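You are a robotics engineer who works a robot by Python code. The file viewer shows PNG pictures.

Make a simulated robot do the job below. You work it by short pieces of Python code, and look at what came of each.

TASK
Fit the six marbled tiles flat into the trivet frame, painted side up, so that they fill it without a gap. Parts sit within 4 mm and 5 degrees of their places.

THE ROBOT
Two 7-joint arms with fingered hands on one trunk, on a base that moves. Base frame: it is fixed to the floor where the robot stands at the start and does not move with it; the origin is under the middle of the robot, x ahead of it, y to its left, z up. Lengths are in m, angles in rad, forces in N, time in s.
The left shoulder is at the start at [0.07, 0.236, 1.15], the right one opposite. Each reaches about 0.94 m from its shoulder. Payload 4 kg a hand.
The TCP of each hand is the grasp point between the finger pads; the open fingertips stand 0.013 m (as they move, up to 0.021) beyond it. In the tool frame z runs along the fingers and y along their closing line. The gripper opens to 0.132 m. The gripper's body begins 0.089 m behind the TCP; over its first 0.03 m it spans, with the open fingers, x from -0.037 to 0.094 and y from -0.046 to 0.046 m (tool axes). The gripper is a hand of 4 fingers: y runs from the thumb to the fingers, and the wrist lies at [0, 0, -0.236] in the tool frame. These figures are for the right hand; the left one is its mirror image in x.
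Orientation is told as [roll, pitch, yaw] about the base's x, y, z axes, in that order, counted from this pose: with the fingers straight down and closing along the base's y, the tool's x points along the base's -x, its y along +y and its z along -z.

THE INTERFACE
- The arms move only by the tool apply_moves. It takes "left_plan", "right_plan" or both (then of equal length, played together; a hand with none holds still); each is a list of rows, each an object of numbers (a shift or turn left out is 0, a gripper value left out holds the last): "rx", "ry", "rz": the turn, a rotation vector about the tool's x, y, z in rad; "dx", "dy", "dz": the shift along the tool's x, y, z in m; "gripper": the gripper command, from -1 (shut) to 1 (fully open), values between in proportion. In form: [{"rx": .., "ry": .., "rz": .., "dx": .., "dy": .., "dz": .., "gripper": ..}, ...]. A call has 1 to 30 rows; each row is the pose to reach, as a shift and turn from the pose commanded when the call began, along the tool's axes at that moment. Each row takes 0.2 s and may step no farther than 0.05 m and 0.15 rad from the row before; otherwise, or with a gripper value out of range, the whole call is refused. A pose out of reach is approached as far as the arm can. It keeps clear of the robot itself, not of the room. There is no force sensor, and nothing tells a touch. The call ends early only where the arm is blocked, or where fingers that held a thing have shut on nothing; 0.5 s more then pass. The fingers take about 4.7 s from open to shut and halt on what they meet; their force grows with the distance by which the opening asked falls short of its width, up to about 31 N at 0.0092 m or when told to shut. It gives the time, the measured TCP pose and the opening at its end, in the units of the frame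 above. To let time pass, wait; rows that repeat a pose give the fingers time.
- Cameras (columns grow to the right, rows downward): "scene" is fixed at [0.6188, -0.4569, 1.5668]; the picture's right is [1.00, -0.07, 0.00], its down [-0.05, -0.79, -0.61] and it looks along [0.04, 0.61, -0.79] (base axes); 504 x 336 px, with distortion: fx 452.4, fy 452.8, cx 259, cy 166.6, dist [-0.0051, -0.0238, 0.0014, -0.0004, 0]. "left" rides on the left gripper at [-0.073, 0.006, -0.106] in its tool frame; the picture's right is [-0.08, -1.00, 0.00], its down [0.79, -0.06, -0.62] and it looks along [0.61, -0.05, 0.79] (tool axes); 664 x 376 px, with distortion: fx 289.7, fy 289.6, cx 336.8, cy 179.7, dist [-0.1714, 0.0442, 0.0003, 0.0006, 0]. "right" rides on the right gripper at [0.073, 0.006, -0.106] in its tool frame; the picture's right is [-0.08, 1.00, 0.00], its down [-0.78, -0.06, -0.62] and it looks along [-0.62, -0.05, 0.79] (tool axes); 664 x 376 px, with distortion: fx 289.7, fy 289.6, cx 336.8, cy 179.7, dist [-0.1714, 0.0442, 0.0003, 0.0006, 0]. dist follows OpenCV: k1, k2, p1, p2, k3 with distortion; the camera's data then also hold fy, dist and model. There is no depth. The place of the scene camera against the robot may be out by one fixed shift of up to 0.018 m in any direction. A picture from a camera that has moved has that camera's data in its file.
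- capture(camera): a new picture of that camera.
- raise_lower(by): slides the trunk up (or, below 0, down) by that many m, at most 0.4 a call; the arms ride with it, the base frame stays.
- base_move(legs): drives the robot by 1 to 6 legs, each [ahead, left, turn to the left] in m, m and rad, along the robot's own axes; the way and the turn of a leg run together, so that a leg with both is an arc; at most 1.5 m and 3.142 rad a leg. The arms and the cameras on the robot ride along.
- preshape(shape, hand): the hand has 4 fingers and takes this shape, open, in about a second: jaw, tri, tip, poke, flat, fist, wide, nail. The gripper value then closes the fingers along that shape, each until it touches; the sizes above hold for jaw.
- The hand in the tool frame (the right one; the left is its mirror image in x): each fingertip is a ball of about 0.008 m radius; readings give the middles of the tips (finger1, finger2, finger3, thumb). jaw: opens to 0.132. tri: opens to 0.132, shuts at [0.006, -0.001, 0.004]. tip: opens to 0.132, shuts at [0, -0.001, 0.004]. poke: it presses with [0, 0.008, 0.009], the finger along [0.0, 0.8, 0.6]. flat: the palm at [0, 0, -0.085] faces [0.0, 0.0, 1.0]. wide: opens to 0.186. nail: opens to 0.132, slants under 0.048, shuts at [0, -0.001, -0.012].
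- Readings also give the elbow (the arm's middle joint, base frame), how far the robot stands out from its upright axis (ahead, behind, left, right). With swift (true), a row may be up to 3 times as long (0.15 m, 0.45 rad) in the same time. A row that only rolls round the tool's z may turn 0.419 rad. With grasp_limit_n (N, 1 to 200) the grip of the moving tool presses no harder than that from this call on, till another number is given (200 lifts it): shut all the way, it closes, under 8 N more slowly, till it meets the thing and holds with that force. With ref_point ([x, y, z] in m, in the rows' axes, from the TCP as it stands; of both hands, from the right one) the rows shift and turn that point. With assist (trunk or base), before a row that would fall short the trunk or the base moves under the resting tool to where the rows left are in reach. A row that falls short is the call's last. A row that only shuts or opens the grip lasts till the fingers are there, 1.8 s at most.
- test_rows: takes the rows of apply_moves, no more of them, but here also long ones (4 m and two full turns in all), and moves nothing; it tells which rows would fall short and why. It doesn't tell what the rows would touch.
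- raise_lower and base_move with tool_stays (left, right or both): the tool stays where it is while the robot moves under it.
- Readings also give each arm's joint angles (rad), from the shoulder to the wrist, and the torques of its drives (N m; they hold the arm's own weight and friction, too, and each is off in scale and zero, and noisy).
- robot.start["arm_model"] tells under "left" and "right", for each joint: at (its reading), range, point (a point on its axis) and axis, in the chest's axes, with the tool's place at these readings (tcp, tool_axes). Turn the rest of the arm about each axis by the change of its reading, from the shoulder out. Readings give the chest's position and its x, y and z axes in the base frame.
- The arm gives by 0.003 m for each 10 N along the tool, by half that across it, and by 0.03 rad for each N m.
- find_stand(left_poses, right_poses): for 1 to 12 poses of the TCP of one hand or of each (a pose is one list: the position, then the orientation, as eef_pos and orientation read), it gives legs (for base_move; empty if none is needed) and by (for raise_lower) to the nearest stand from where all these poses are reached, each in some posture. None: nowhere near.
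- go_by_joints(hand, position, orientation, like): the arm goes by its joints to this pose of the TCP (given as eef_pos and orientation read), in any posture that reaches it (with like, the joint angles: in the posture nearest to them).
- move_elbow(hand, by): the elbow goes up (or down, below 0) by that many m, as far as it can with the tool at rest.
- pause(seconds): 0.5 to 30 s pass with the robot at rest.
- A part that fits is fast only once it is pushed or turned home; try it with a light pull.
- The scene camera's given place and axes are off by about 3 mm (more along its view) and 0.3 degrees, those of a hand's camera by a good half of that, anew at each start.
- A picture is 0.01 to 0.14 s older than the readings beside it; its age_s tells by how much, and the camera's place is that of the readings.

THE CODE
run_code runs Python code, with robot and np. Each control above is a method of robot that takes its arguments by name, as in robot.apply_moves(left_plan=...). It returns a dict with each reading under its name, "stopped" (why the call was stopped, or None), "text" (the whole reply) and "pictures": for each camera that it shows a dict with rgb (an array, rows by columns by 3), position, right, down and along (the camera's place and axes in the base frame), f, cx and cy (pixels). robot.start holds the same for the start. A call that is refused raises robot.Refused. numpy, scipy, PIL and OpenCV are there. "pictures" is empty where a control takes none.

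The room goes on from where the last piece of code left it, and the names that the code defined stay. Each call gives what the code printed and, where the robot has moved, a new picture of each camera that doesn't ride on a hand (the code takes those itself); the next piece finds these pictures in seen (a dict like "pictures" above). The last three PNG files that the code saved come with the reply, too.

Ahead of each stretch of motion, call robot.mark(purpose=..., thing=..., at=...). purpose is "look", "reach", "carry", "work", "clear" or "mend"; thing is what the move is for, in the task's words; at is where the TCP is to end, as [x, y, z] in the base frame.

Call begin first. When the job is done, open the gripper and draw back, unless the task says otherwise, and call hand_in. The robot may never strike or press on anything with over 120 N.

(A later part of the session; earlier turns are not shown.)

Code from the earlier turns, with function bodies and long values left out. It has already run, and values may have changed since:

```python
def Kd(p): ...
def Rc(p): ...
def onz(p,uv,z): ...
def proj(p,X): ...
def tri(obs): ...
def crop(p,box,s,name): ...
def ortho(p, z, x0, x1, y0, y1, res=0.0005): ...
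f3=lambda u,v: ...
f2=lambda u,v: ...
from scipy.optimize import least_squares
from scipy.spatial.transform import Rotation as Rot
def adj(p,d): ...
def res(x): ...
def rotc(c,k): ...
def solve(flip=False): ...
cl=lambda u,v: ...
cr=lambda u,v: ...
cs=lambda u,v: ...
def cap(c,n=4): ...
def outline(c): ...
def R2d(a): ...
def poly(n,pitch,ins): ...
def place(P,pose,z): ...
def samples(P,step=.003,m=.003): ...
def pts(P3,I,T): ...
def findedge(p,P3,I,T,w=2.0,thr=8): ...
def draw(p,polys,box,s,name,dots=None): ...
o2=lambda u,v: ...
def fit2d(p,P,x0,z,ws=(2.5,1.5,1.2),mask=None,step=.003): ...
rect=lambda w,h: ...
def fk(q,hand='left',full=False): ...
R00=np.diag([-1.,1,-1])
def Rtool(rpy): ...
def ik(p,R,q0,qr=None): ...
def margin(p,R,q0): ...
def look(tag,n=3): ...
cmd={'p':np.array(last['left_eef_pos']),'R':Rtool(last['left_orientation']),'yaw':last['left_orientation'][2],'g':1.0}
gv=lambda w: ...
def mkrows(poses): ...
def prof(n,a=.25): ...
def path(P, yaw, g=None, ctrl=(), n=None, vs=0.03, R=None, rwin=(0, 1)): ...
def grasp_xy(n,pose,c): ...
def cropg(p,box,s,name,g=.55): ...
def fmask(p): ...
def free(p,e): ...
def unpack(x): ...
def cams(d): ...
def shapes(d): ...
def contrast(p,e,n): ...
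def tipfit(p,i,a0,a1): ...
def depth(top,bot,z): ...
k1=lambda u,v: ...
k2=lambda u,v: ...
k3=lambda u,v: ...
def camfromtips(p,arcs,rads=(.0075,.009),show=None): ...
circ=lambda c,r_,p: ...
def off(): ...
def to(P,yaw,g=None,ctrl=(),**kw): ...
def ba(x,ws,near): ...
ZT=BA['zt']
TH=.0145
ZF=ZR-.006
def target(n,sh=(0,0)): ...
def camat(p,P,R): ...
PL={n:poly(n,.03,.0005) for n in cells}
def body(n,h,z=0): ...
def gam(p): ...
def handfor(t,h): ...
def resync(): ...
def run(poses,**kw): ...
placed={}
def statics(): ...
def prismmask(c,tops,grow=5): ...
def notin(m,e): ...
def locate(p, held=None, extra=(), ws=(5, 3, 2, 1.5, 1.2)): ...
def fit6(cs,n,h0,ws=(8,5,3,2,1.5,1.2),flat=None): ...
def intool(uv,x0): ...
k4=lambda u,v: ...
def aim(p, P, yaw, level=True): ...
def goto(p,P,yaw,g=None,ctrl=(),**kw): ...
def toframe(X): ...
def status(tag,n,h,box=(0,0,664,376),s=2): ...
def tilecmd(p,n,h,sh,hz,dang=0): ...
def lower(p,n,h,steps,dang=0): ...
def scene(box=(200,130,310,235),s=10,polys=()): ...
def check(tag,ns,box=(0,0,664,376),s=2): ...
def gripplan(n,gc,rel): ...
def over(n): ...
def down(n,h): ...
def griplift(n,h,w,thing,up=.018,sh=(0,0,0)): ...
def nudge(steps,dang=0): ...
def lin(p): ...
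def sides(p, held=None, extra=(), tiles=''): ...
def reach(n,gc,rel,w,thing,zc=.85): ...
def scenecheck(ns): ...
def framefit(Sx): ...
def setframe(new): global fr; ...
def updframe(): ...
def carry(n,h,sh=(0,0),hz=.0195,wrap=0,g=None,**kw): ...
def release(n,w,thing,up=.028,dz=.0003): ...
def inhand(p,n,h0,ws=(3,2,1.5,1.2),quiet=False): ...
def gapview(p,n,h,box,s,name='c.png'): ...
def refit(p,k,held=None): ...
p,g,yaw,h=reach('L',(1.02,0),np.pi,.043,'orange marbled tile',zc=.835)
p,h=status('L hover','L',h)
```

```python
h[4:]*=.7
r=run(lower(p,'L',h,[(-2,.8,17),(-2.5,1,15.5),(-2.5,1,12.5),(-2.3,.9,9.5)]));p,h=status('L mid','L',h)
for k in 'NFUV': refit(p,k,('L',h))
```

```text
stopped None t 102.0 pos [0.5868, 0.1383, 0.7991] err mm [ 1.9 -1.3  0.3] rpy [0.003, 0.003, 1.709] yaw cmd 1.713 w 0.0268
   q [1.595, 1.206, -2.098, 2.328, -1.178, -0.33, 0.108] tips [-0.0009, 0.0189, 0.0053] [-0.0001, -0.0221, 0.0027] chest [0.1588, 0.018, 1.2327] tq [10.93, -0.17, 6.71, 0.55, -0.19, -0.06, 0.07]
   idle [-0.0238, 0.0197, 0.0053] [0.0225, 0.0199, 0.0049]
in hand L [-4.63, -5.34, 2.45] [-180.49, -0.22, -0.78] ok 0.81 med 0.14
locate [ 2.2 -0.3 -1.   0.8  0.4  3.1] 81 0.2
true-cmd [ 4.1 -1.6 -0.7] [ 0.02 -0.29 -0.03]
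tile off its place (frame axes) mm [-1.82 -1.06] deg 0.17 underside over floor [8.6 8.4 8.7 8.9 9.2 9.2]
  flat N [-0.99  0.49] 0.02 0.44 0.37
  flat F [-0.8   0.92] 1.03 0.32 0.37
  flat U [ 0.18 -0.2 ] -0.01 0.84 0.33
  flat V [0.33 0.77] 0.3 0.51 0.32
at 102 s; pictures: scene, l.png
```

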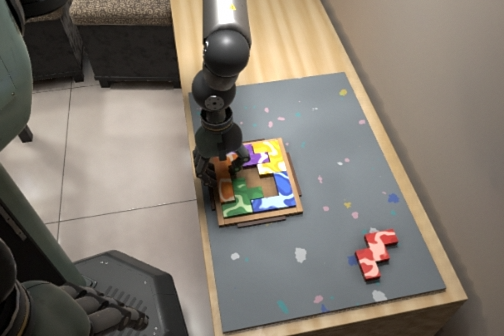

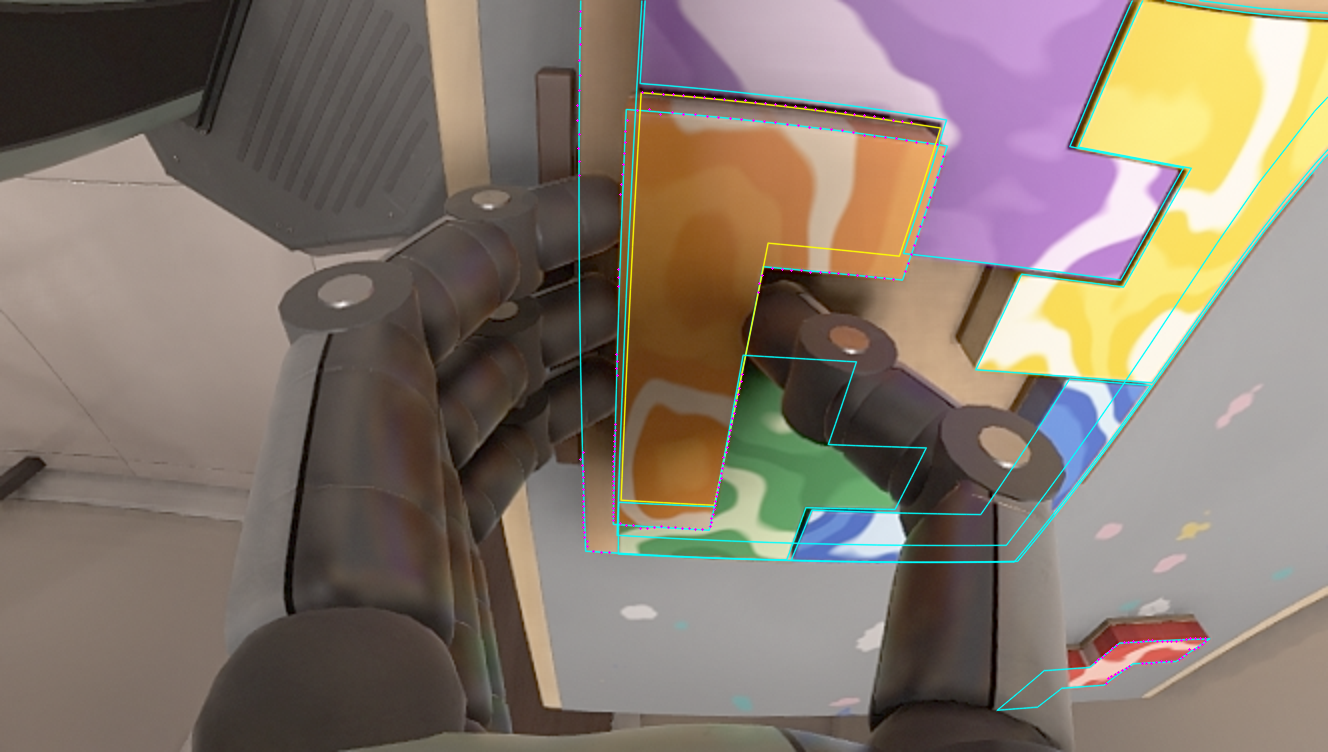

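```python
REF='NU'
def locate(p,held=None,extra=(),ws=(5,3,2,1.5,1.2,1.2)):
    fmask(p);g=gam(p);R0_=Rtool(p['rpy']);x=np.r_[.0012,0,-.0003,0,0,0]
    pose=lambda x:(p['tcp']+x[:3],Rot.from_rotvec(x[3:]).as_matrix()@R0_)
    for w in ws:
        P,R=pose(x);c=camat(g,P,R)
        hm=[P+body(*held)@(R@R00).T] if held else []
        m=prismmask(c,[place(PL[n],placed[n],ZF+TH) for n in placed]+list(extra)+hm,5);m2=prismmask(c,hm,9);ob=[]
        for Q,mm in [(Q,m) for Q in statics()]+[(place(PL[n],placed[n],ZF+TH),m2) for n in REF]:
            I,T=samples(Q,.003);e,nn,ok=findedge(c,Q,I,T,w,4);ok&=free(p,e)&notin(mm,e)
            ob.append((pts(Q,I,T)[ok],e[ok],nn[ok]))
        X,e,nn=[np.concatenate(a) for a in zip(*ob)];k=contrast(p,e,nn)*.3
        def f(x):
            o=(((proj(camat(g,*pose(x)),X)-e)*nn).sum(1)+k)/max(.4,w/5);o=np.sign(o)*np.sqrt(np.log1p(o*o))
            return np.r_[o*.6,x[:3]/.002,x[3:]/.003]
        r=least_squares(f,x,x_scale='jac');x=r.x
    print('locate',(x*1000).round(1),len(e),np.median(abs(r.fun[:-6])/.6*.4).round(2))
    P,R=pose(x);p['P'],p['R']=P,R;return P,R,camat(g,P,R),e
p,h=status('L mid','L',h,(260,0,664,300),3)
for k in 'NFUV': refit(p,k,('L',h))
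```

```text
in hand L [-4.64, -5.34, 2.42] [-180.48, -0.21, -0.85] ok 0.8 med 0.1
locate [ 2.2  0.3 -0.4  1.7  1.5  2.5] 215 0.21
true-cmd [ 4.2 -1.  -0.2] [ 0.06 -0.23 -0.06]
tile off its place (frame axes) mm [-1.74 -0.54] deg 0.13 underside over floor [9.2 8.9 9.2 9.4 9.7 9.8]
  flat N [-0.41  0.68] 0.01 0.44 0.37
  flat F [-0.61  0.8 ] 1.13 0.33 0.37
  flat U [0.74 0.06] -0.04 0.85 0.19
  flat V [0.6  0.05] -0.2 0.52 0.29
at 102 s; pictures: l.png
```

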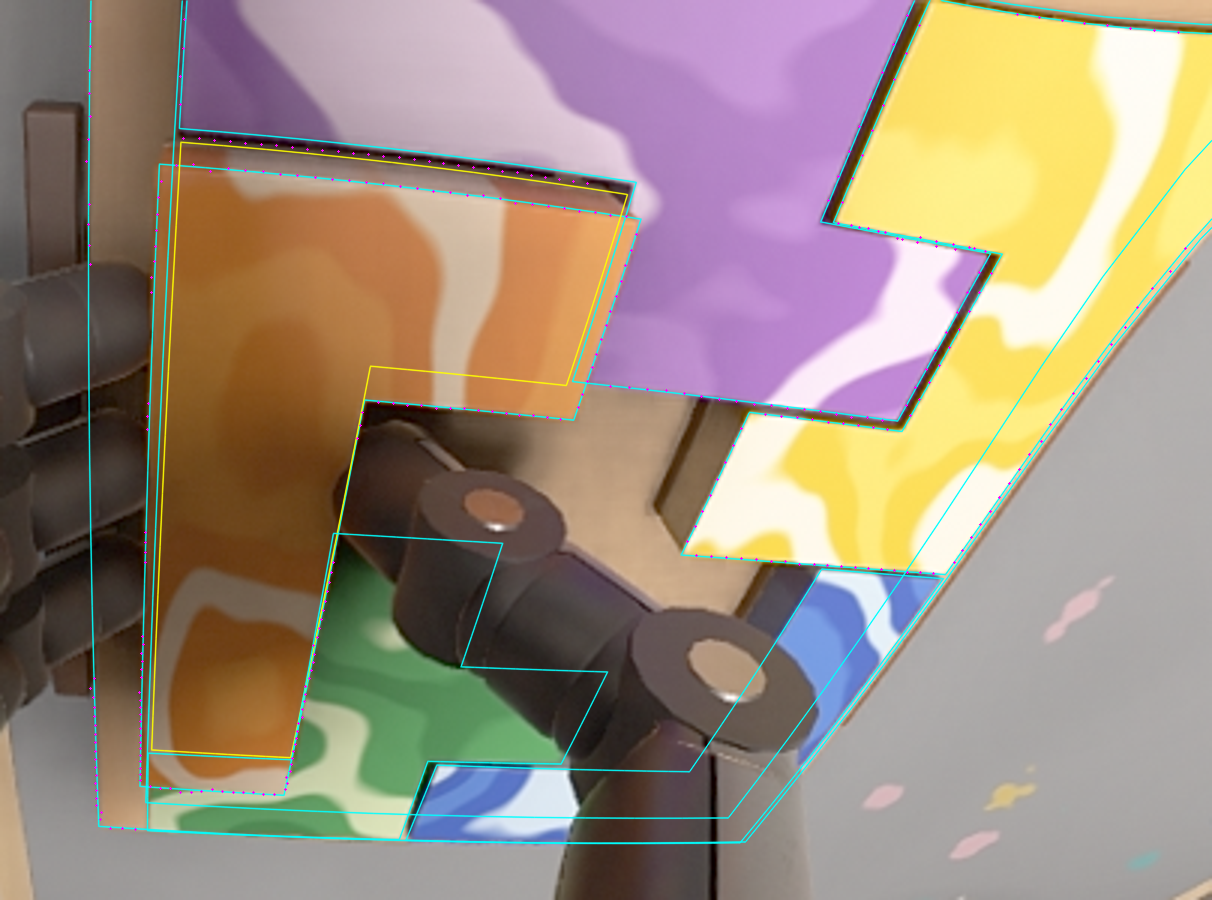

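```python
r=run(nudge([(1,-1,-.7),(1.6,-2.2,-1.2),(1.6,-2.4,-1.4),(1.5,0,-1.8),(1.4,2,-2.2)],dang=-.15));p,h=status('L low','L',h,(260,0,664,300),3)
for k in 'NFUV': refit(p,k,('L',h))
```

```text
stopped None t 103.3 pos [0.5875, 0.1416, 0.7977] err mm [ 1.5 -0.2  1.1] rpy [0.002, 0.008, 1.707] yaw cmd 1.71 w 0.0267
   q [1.592, 1.215, -2.096, 2.323, -1.175, -0.333, 0.094] tips [-0.0009, 0.0189, 0.0053] [-0.0001, -0.0221, 0.0027] chest [0.1587, 0.0179, 1.2327] tq [9.54, -0.21, 5.62, 0.89, -0.61, 0.08, 0.04]
   idle [-0.0238, 0.0197, 0.0053] [0.0225, 0.0199, 0.0049]
in hand L [-4.72, -5.3, 2.53] [-180.6, -0.06, -0.98] ok 0.83 med 0.16
locate [ 2.8 -0.6  0.2  3.3  2.7  0.5] 222 0.17
true-cmd [ 4.3 -0.7  1.3] [-0.12 -0.25 -0.14]
tile off its place (frame axes) mm [-0.2   1.53] deg -0.21 underside over floor [8.2 8.6 9.  8.7 9.1 9. ]
  flat N [-0.41  0.78] -0.2 0.44 0.32
  flat F [-0.12 -0.47] 0.25 0.36 0.26
  flat U [0.75 0.04] -0.15 0.89 0.18
  flat V [ 0.47 -0.21] -0.11 0.49 0.2
at 103 s; pictures: scene, l.png
```

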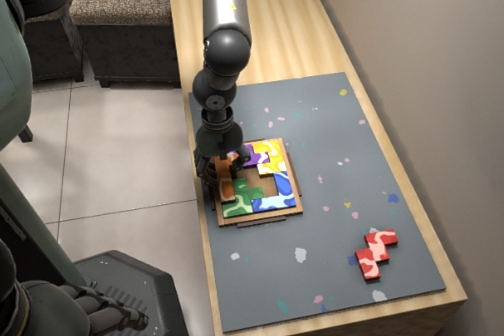

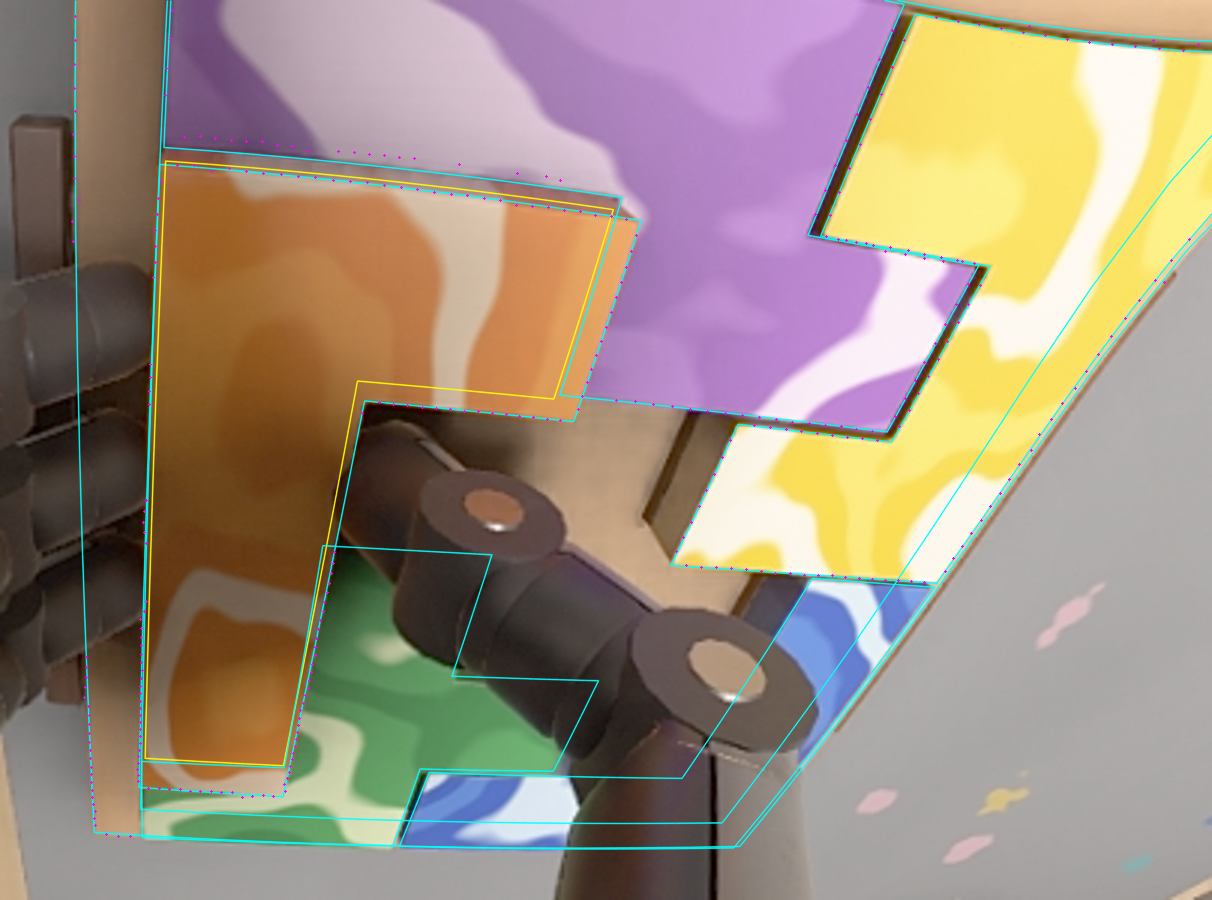

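```python
placed['F']=refit(p,'F',('L',h))
r=run(nudge([(0,-.8,-1),(0,-.9,-2.8)],dang=.15));p,h=status('L down','L',h,(260,0,664,300),3)
```

```text
flat F [-0.12 -0.47] 0.25 0.36 0.26
stopped None t 104.2 pos [0.5881, 0.141, 0.7959] err mm [2.  0.1 2.1] rpy [0.002, 0.006, 1.707] yaw cmd 1.713 w 0.0267
   q [1.585, 1.21, -2.098, 2.318, -1.169, -0.337, 0.093] tips [-0.0009, 0.0189, 0.0053] [-0.0001, -0.0221, 0.0027] chest [0.1587, 0.018, 1.2327] tq [10.3, -0.65, 5.79, -0.22, -0.22, -0.09, 0.08]
   idle [-0.0238, 0.0197, 0.0053] [0.0225, 0.0199, 0.0049]
in hand L [-4.68, -5.52, 2.42] [-180.58, -0.06, -0.46] ok 0.8 med 0.12
locate [ 2.1 -0.1 -0.   3.3  2.8  0.4] 213 0.18
true-cmd [ 4.1 -0.   2. ] [-0.   -0.23 -0.3 ]
tile off its place (frame axes) mm [-0.21  1.46] deg -0.19 underside over floor [6.4 6.5 6.6 6.5 6.6 6.6]
at 104 s; pictures: scene, l.png
```

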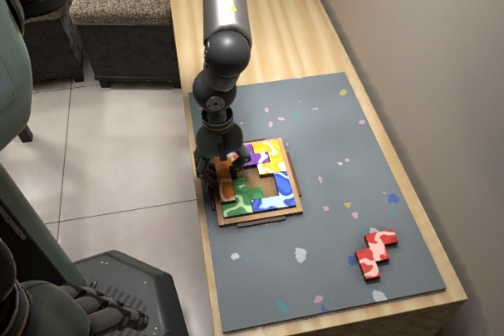

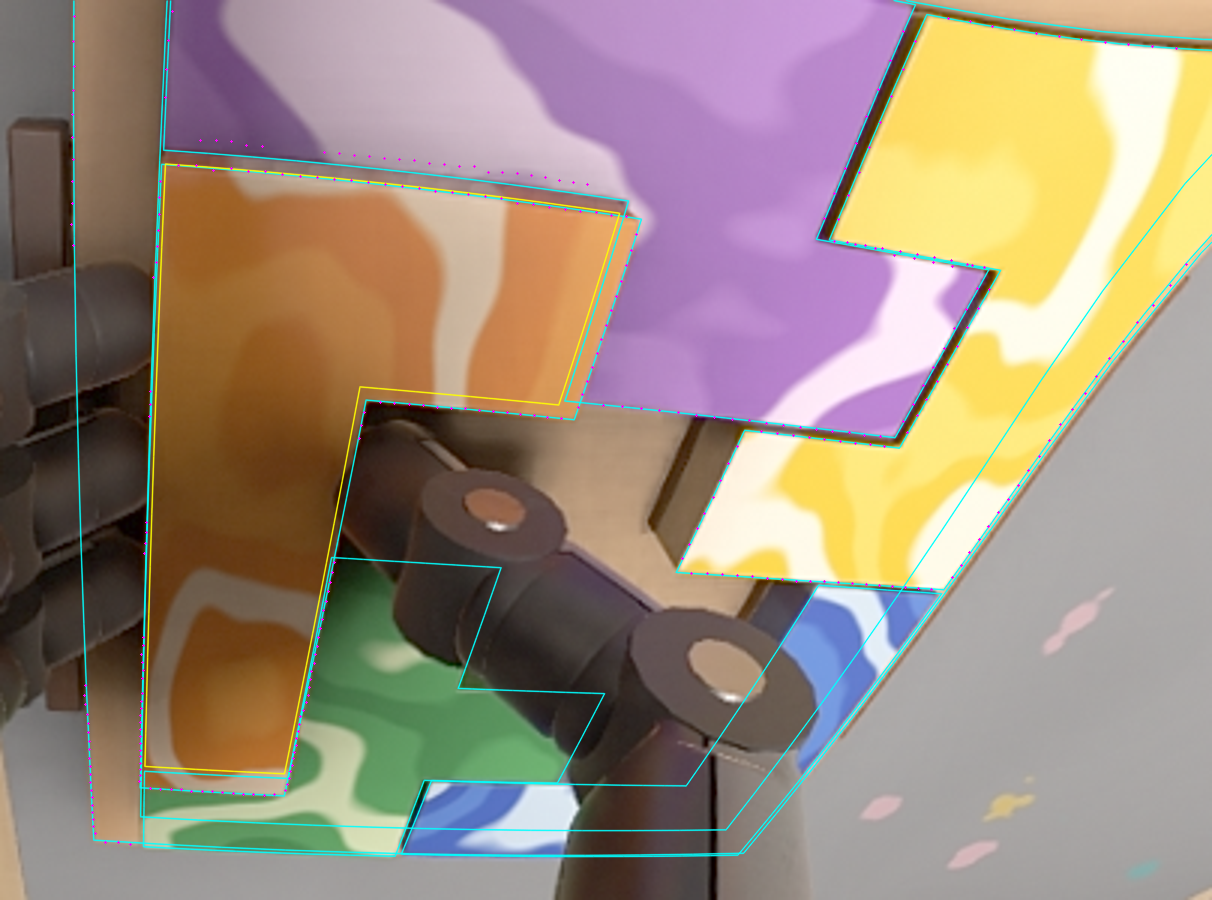

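```python
robot.mark(purpose='clear',thing='orange marbled tile',at=[*map(float,cmd['p']+[0,0,.03])])
a,b=nudge([(0,-.4,0),(0,-.4,.8)])
r=run([(a[0],a[1],gv(.030)),(b[0],b[1],gv(.036))])
placed['L']=target('L',(.0005,.001));p=check('L free','LF',(260,0,664,300),3)
for k in 'NUV': refit(p,k)
```

```text
stopped None t 105.5 pos [0.5875, 0.1408, 0.7952] err mm [1.3 0.3 0.6] rpy [0.004, 0.004, 1.708] yaw cmd 1.713 w 0.0357
   q [1.585, 1.206, -2.096, 2.318, -1.171, -0.335, 0.096] tips [-0.0001, 0.0263, 0.0051] [0.0002, -0.0272, 0.0031] chest [0.1587, 0.0181, 1.2328] tq [11.04, 0.34, 6.18, 0.74, -0.1, 0.06, 0.05]
   idle [-0.0235, 0.0257, 0.005] [0.0228, 0.0247, 0.0044]
locate [ 2.7 -0.8  0.5  1.2  1.3  0.2] 257 0.18
true-cmd [ 4.  -0.5  1. ] [-0.03 -0.19 -0.25]
fit6 L [0.5963 0.1364 0.7919] [2.7708e+02 6.5000e-01 8.0000e-02] [np.float64(1.0)] 0.14
  6dof L [-0.33  0.94] -0.36 top over floor 14.6
  flat L [-0.35  0.93] -0.27 1.0 0.34
fit6 F [0.6286 0.0779 0.7913] [ 1.8746e+02  5.0000e-02 -1.2000e-01] [np.float64(0.75)] 0.13
  6dof F [ 0.08 -1.29] 0.01 top over floor 14.0
  flat F [-0.02 -0.63] 0.13 0.74 0.27
  flat N [-0.37  0.67] -0.01 0.7 0.3
  flat U [0.77 0.02] -0.14 0.87 0.16
  flat V [ 0.49 -0.1 ] -0.12 0.49 0.31
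at 106 s; pictures: scene, l.png
```

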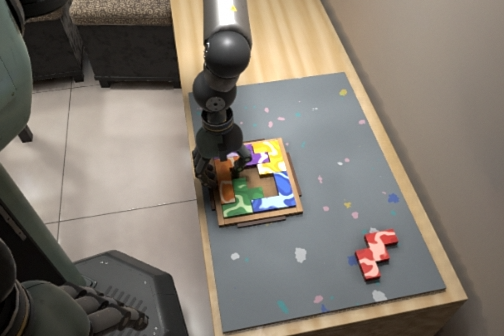

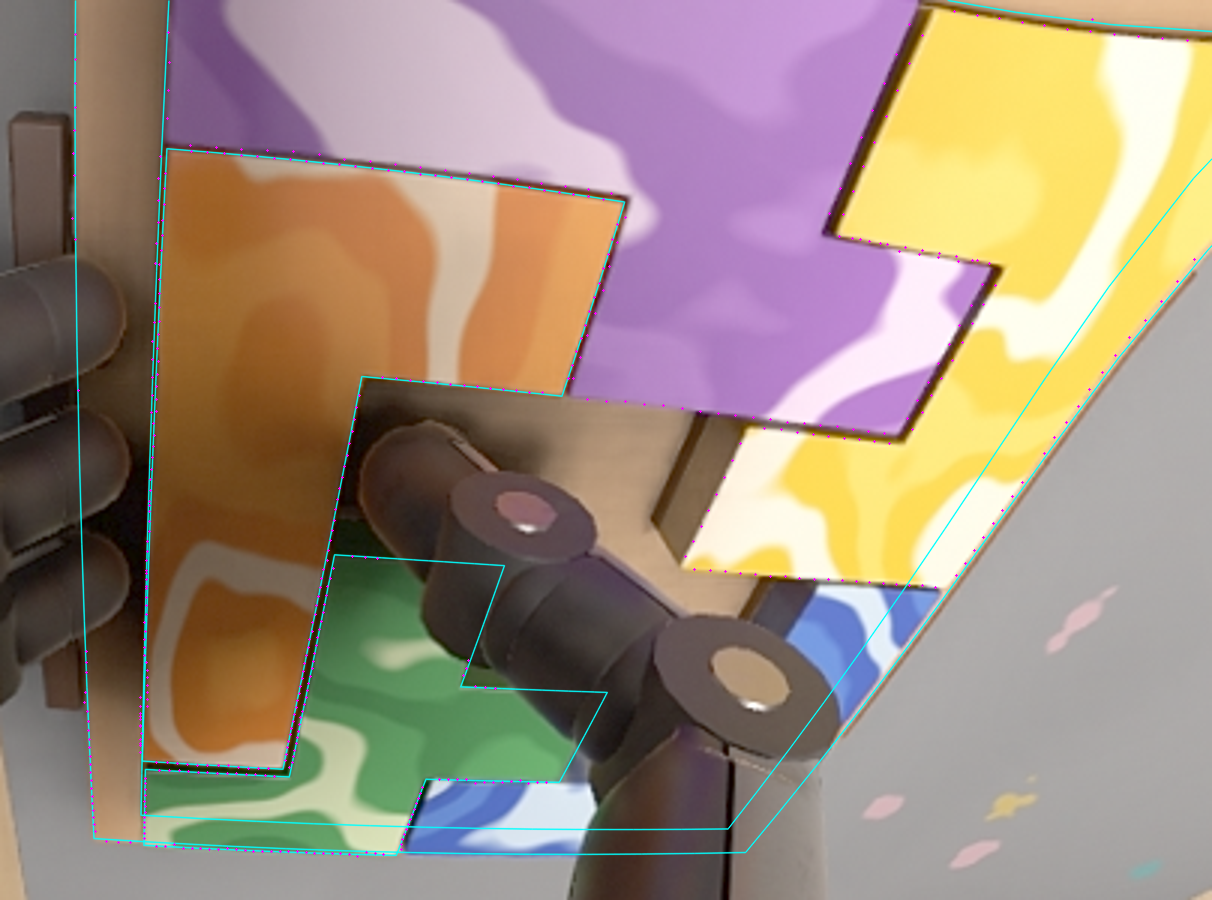

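```python
for k in 'NUV': placed[k]=refit(p,k)
r=run(path(cmd['p']+[0,0,.032],cmd['yaw'],n=4))
REF='NUVLF'
p=look('L left',2);locate(p)
for k in 'NUVLF': refit(p,k)
g,yaw,h=gripplan('W',(.5,1.11),np.pi/2)
robot.mark(purpose='reach',thing='red marbled tile',at=[float(g[0]),float(g[1]),0.786])
last=robot.preshape(shape='tip',hand='left');cmd['g']=1
OFF=np.array([.003,0,.0008])
p,g,yaw,h=reach('W',(.5,1.11),np.pi/2,.073,'red marbled tile',zc=.84)
updframe();Sx=scene()
```

```text
flat N [-0.37  0.67] -0.01 0.7 0.3
  flat U [0.77 0.02] -0.14 0.87 0.16
  flat V [ 0.49 -0.1 ] -0.12 0.49 0.31
stopped None t 106.6 pos [0.5867, 0.1395, 0.8272] err mm [ 0.5 -1.   0.6] rpy [0.005, -0.004, 1.708] yaw cmd 1.713 w 0.0363
   q [1.651, 1.227, -2.051, 2.379, -1.267, -0.269, 0.162] tips [-0.0003, 0.0256, 0.0049] [0.0002, -0.0272, 0.0031] chest [0.1586, 0.0179, 1.2327] tq [10.18, -1.15, 6.94, -0.3, -0.16, 0.11, 0.19]
   idle [-0.0235, 0.0257, 0.005] [0.0228, 0.0247, 0.0044]
locate [ 2.2  0.5  0.1 -0.6  0.   1.4] 542 0.19
  flat N [-0.41  0.71] -0.06 0.69 0.32
  flat U [0.65 0.07] -0.14 0.94 0.24
  flat V [ 0.49 -0.13] -0.13 0.51 0.21
  flat L [-0.37  0.93] -0.15 1.0 0.28
  flat F [-0.12 -0.63] 0.01 0.65 0.25
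16 98.5 every row is in reach
left fingertips at the last pose, as now bent (base frame): [[0.77, -0.052, 0.
stopped None t 111.9 pos [0.8689, -0.0604, 0.8109] err mm [ 1.1  0.5 -1.3] rpy [-0.002, -0.004, 1.717] yaw cmd 1.719 w 0.0728
   q [1.581, 0.384, -2.068, 0.929, -1.169, 0.29, -0.333] tips [0.0004, 0.0435, 0.0048] [0.0006, -0.0453, 0.0036] chest [0.1591, 0.017, 1.2313] tq [23.44, -0.84, 5.92, -4.26, -0.03, 0.08, 0.0]
   idle [-0.0236, 0.1026, -0.0127] [0.023, 0.1029, -0.0121]
locate [ 1.5  0.7 -0.9 -0.  -1.6 -0.5] 102 0.14
true-cmd [ 2.5  1.2 -2.2] [ 0.24 -0.17 -0.16]
fit6 W [ 0.8792 -0.0558  0.7865] [8.37 0.69 0.23] [np.float64(0.99)] 0.13
tile moved [0.  0.1 0.3] -0.13
frame moved [ 0.95 -0.46] -0.16
at 112 s; pictures: scene, l.png, s.png
```

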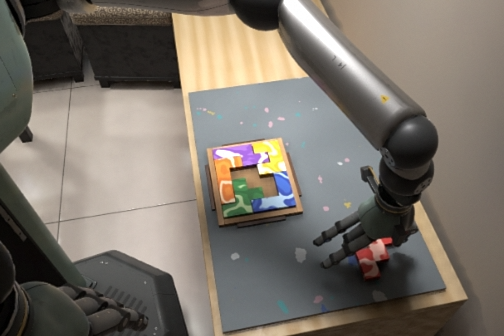

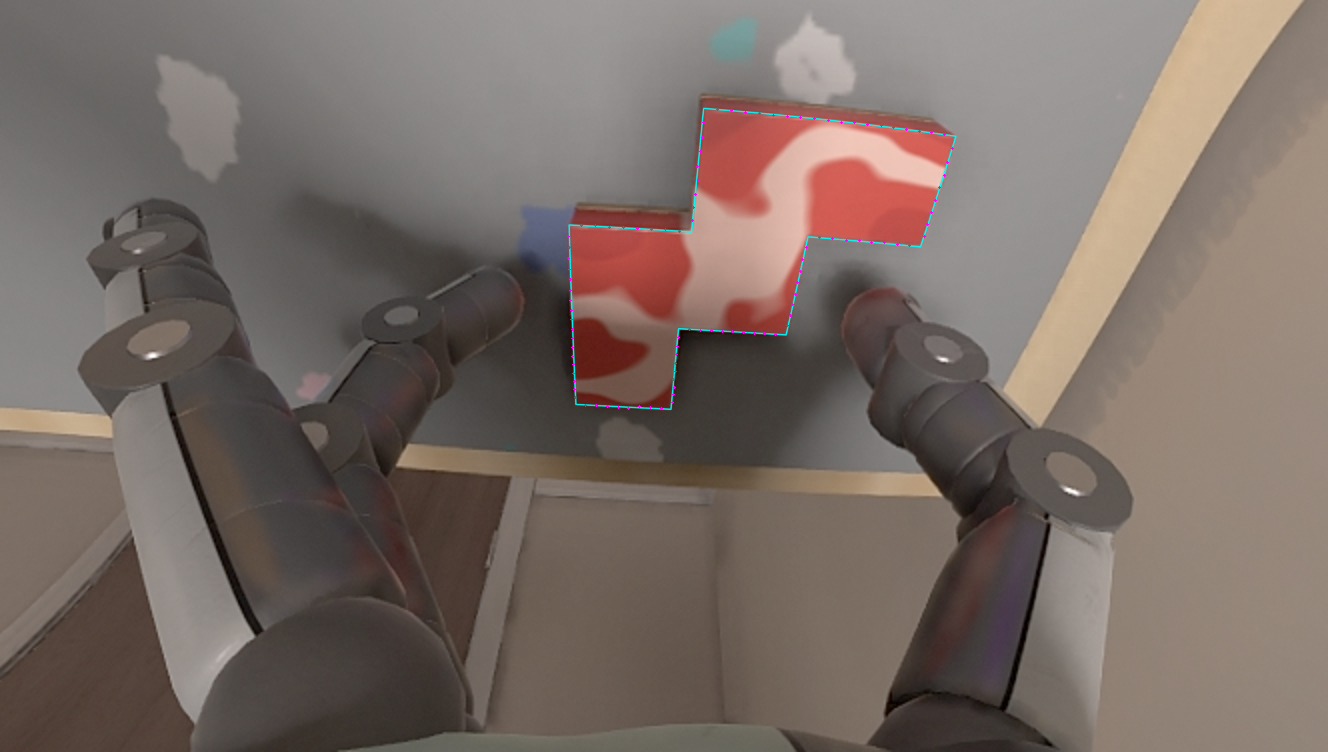

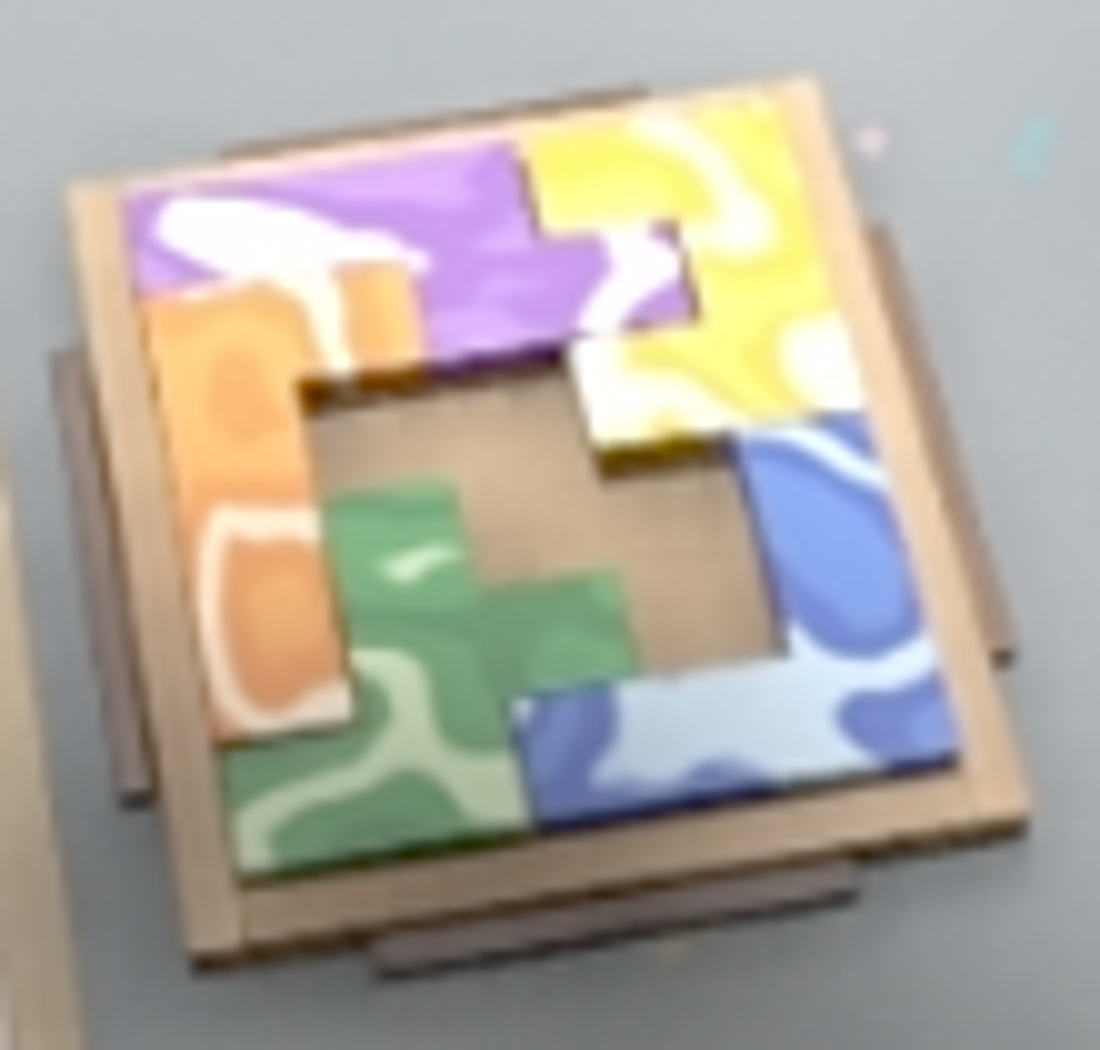

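```python
r=run(goto(p,np.r_[g,ZT-.0008],yaw-.002,n=4));p,h=down('W',h)
```

```text
stopped None t 113.1 pos [0.869, -0.0622, 0.7869] err mm [ 0.7 -0.1 -0.8] rpy [0.002, 0.002, 1.717] yaw cmd 1.72 w 0.0728
   q [1.532, 0.36, -2.077, 0.867, -1.131, 0.298, -0.349] tips [0.0004, 0.0435, 0.0048] [0.0006, -0.0453, 0.0036] chest [0.1592, 0.0167, 1.2313] tq [24.3, 0.46, 5.83, -4.15, -0.04, -0.06, 0.17]
   idle [-0.0236, 0.1026, -0.0127] [0.023, 0.1029, -0.0121]
locate [ 2.6  0.4 -1.   0.3 -1.9 -0.1] 102 0.17
true-cmd [ 3.3  0.3 -1.7] tile top over TCP 0.3 wanted [ 3.7 -9.   1. ]
in hand W [4.81, -8.41, 0.48] [-90.0, -0.39, 0.48] ok 0.99 med 0.12
at 113 s; pictures: scene, l.png
```

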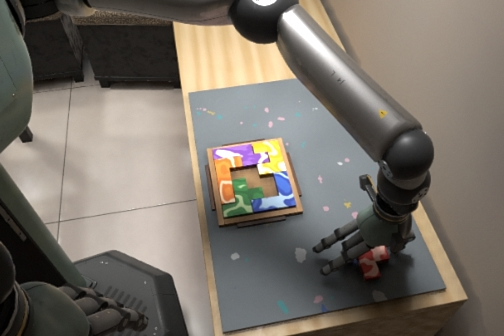

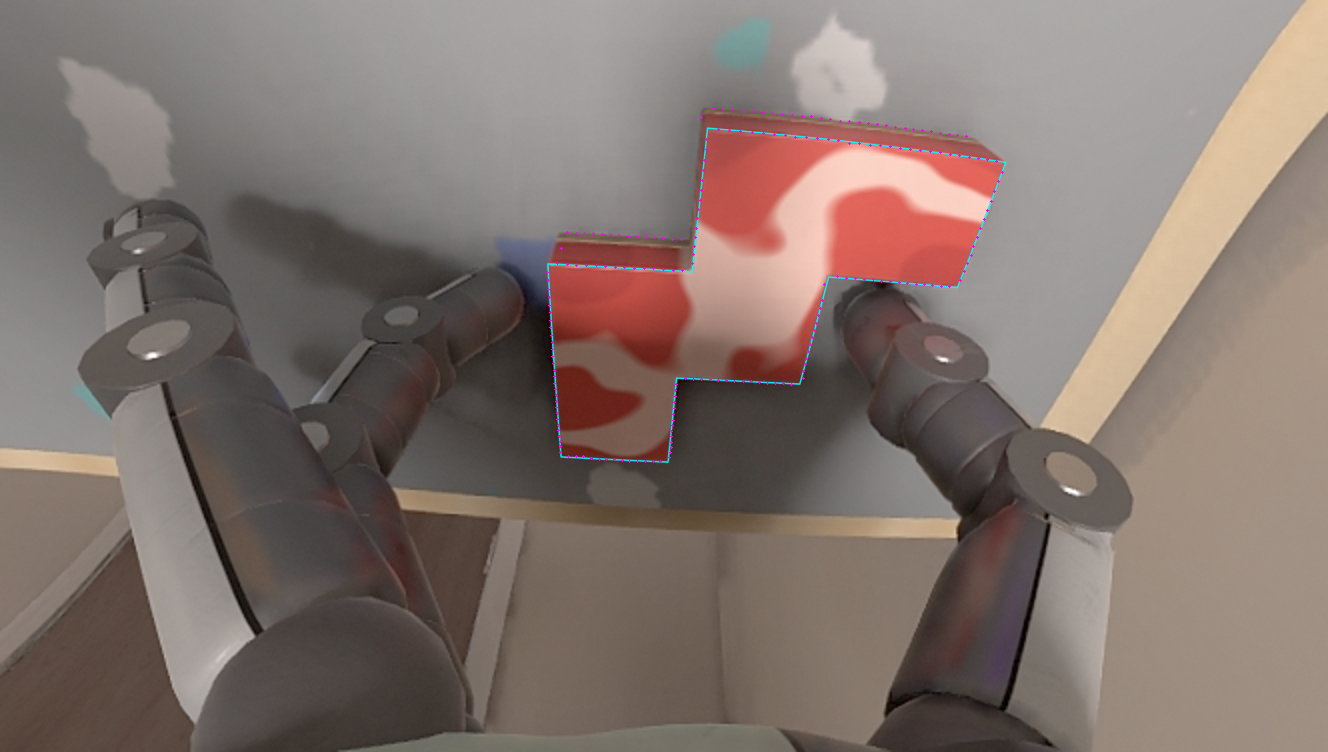

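```python
p,h=griplift('W',h,.0525,'red marbled tile',sh=np.r_[R2d(yaw)@[.002,0],0],up=.016)
```

```text
stopped None t 113.8 pos [0.8695, -0.0601, 0.786] err mm [ 1.5  0.  -1.7] rpy [0.0, 0.003, 1.717] yaw cmd 1.72 w 0.0603
   q [1.534, 0.37, -2.073, 0.885, -1.131, 0.288, -0.344] tips [0.0002, 0.0387, 0.0048] [-0.0003, -0.0393, 0.0039] chest [0.1592, 0.017, 1.2313] tq [23.52, 0.24, 6.33, -4.14, -0.13, 0.18, 0.1]
   idle [-0.0236, 0.1026, -0.0127] [0.023, 0.1029, -0.0121]
in hand W [5.22, -8.62, 0.16] [-90.1, 0.06, 0.38] ok 0.75 med 0.17
stopped None t 115.2 pos [0.8697, -0.0598, 0.8037] err mm [1.7 0.3 0. ] rpy [0.002, 0.003, 1.717] yaw cmd 1.72 w 0.0543
   q [1.564, 0.384, -2.063, 0.911, -1.159, 0.291, -0.344] tips [0.0004, 0.0362, 0.0044] [0.0003, -0.037, 0.0033] chest [0.1593, 0.0168, 1.2313] tq [24.48, -0.32, 6.19, -3.63, -0.13, 0.0, 0.11]
   idle [-0.0227, 0.0825, 0.0019] [0.0227, 0.0835, 0.0009]
in hand W [5.13, -7.75, 0.13] [-90.24, 0.66, 0.39] ok 0.7 med 0.18
at 115 s; pictures: scene, l.png
```

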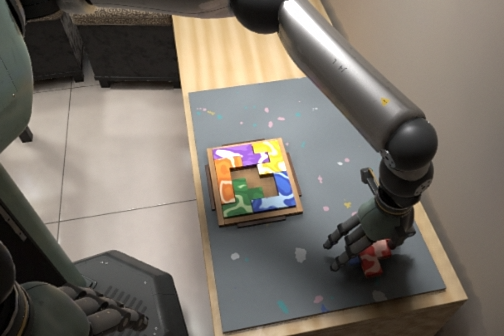

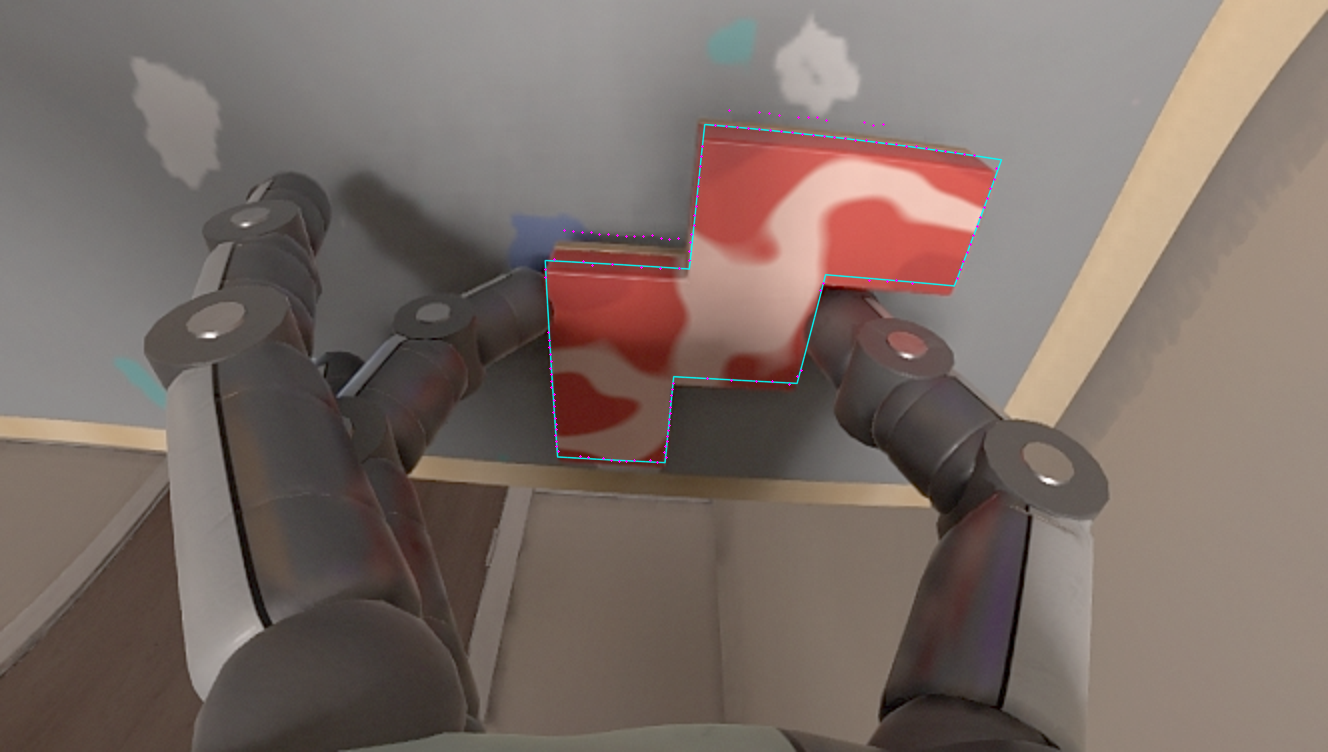

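```python
h[0]=.0026;h[4:]=0
h,c,e=inhand(p,'W',h);draw(c,[body('W',h),(body('W',h,-TH),(255,255,0))],(200,30,540,260),4,'l.png',e)
```

```text
in hand W [2.36, -7.5, -0.09] [-89.91, -0.01, -0.2] ok 0.9 med 0.12
at 115 s; pictures: l.png
```

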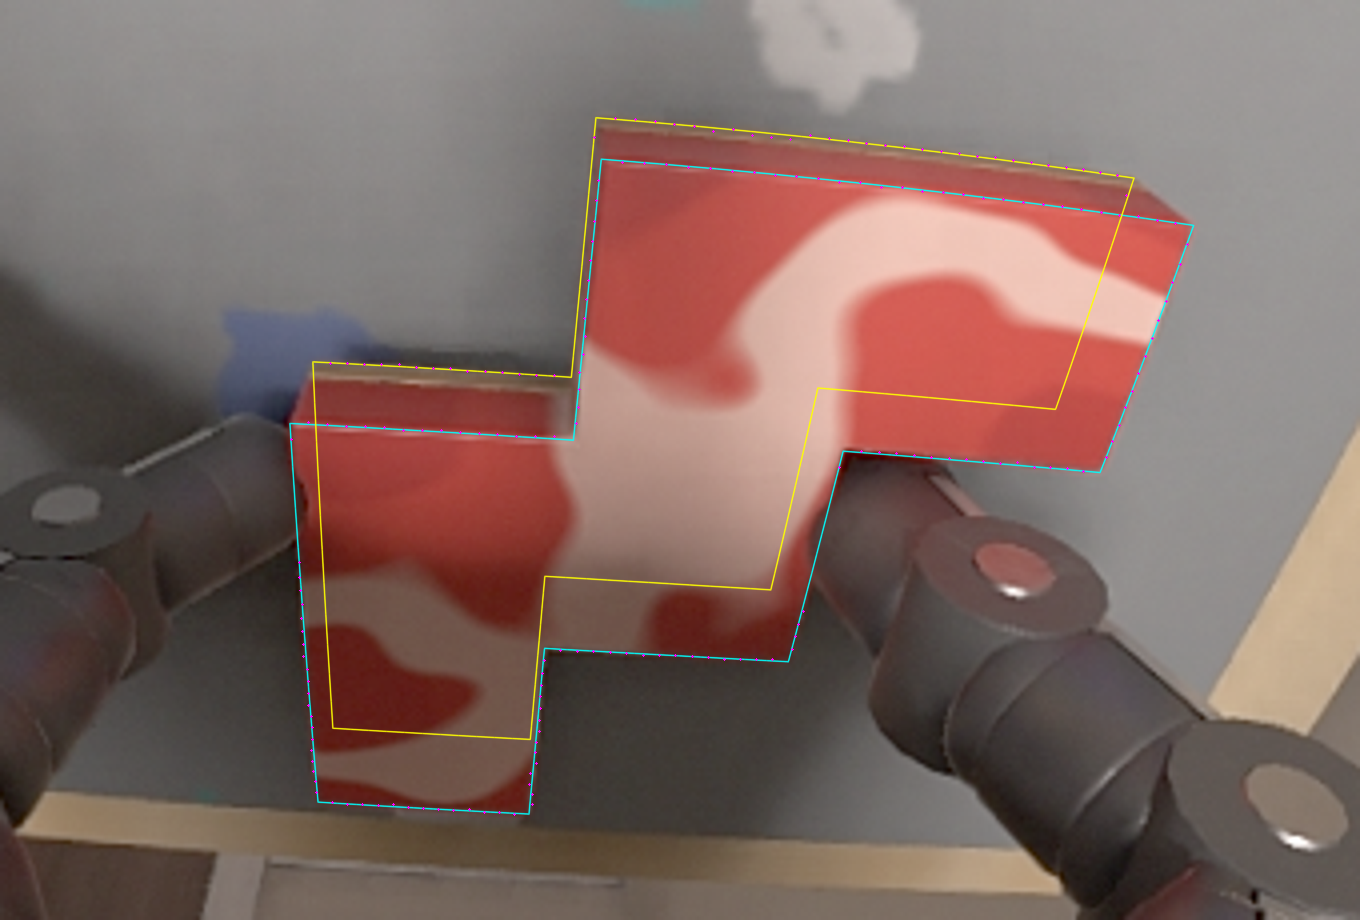

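```python
OFF=np.array([.0012,.0002,.0003])
r=carry('W',h,(.0002,0),hz=.0185,wrap=-2*np.pi)
p,h=status('W hover','W',h)
```

```text
16 7.3 every row is in reach
left fin
stopped None t 119.3 pos [0.6555, 0.1326, 0.8108] err mm [1.2 0.1 0.7] rpy [0.0, 0.002, 0.129] yaw cmd 0.128 w 0.0542
   q [1.751, 1.152, -2.183, 2.142, -1.147, -0.175, -1.593] tips [0.0004, 0.0362, 0.0044] [0.0003, -0.037, 0.0033] chest [0.1587, 0.0185, 1.2325] tq [12.27, -2.37, 7.39, -0.97, -0.04, 0.05, 0.09]
   idle [-0.0231, 0.0781, 0.0026] [0.0225, 0.079, 0.003]
in hand W [2.44, -7.25, 0.28] [-89.21, -0.19, -0.9] ok 0.9 med 0.21
locate [ 0.8  0.4 -0.4  0.8 -0.2 -0.6] 318 0.23
true-cmd [2.1 0.6 0.3] [0.03 0.1  0.01]
tile off its place (frame axes) mm [1.19 0.3 ] deg 0.7 underside over floor [18.2 18.7 18.7 19.2 19.2 19.6 19.7 18.8 18.8 18.3]
at 119 s; pictures: scene, l.png
```

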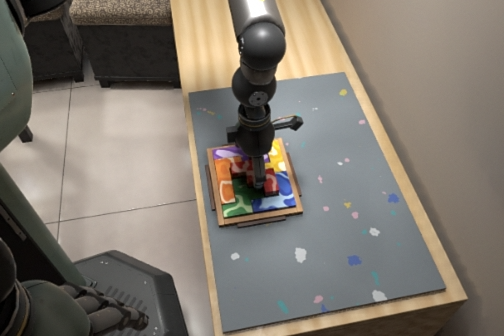

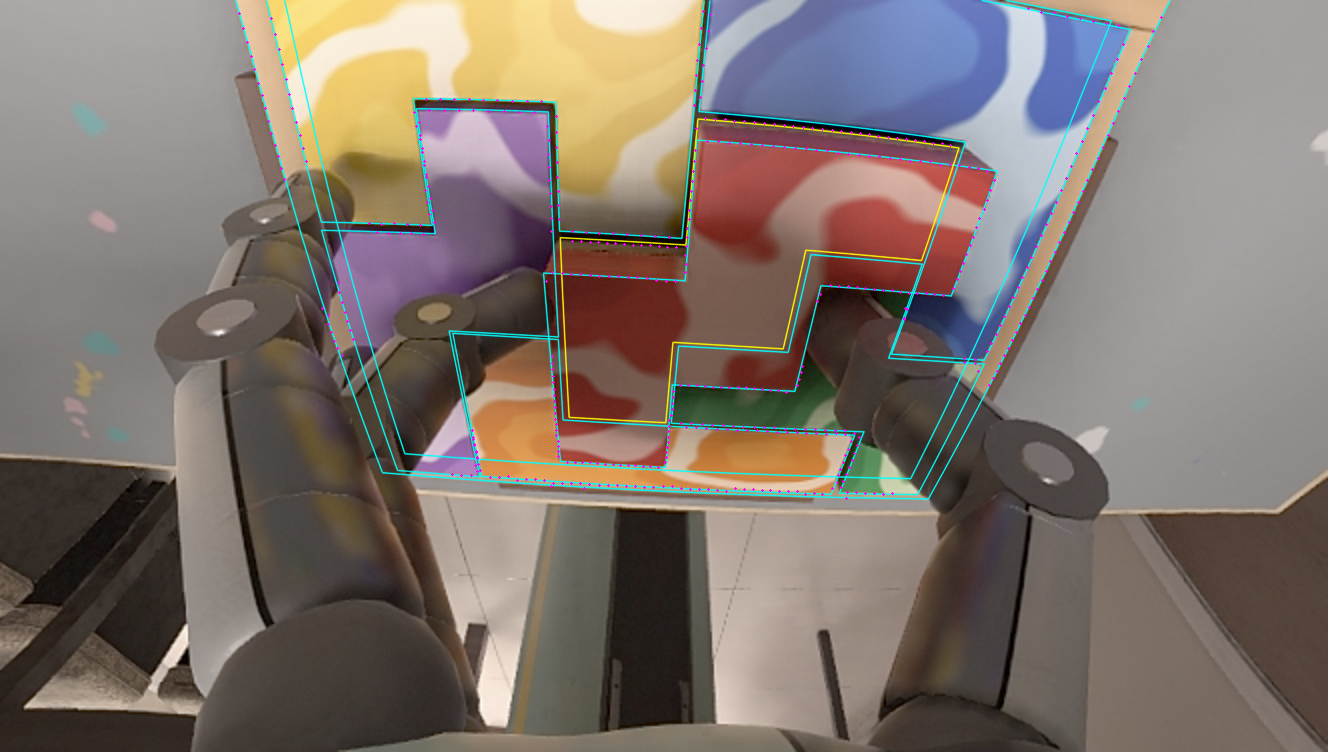

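```python
p=look('W hover b',4)
h2=h.copy();h2[3]=np.radians(-89.9);h2[4:]=0;h2[2]=0
h2,c,e=inhand(p,'W',h2,ws=(1.5,1.2,1,1));h3,c,e=inhand(p,'W',h,ws=(1.5,1.2,1,1))
draw(c,[body('W',h2),(body('W',h2,-TH),(255,255,0))],(255,45,515,245),6,'l.png',e)
cropg(p,(255,45,515,245),6,'c.png',.7)
```

```text
in hand W [2.44, -7.23, 0.31] [-89.21, -0.22, -0.89] ok 0.88 med 0.21
in hand W [2.44, -7.23, 0.31] [-89.21, -0.22, -0.9] ok 0.88 med 0.21
at 119 s; pictures: l.png, c.png
```

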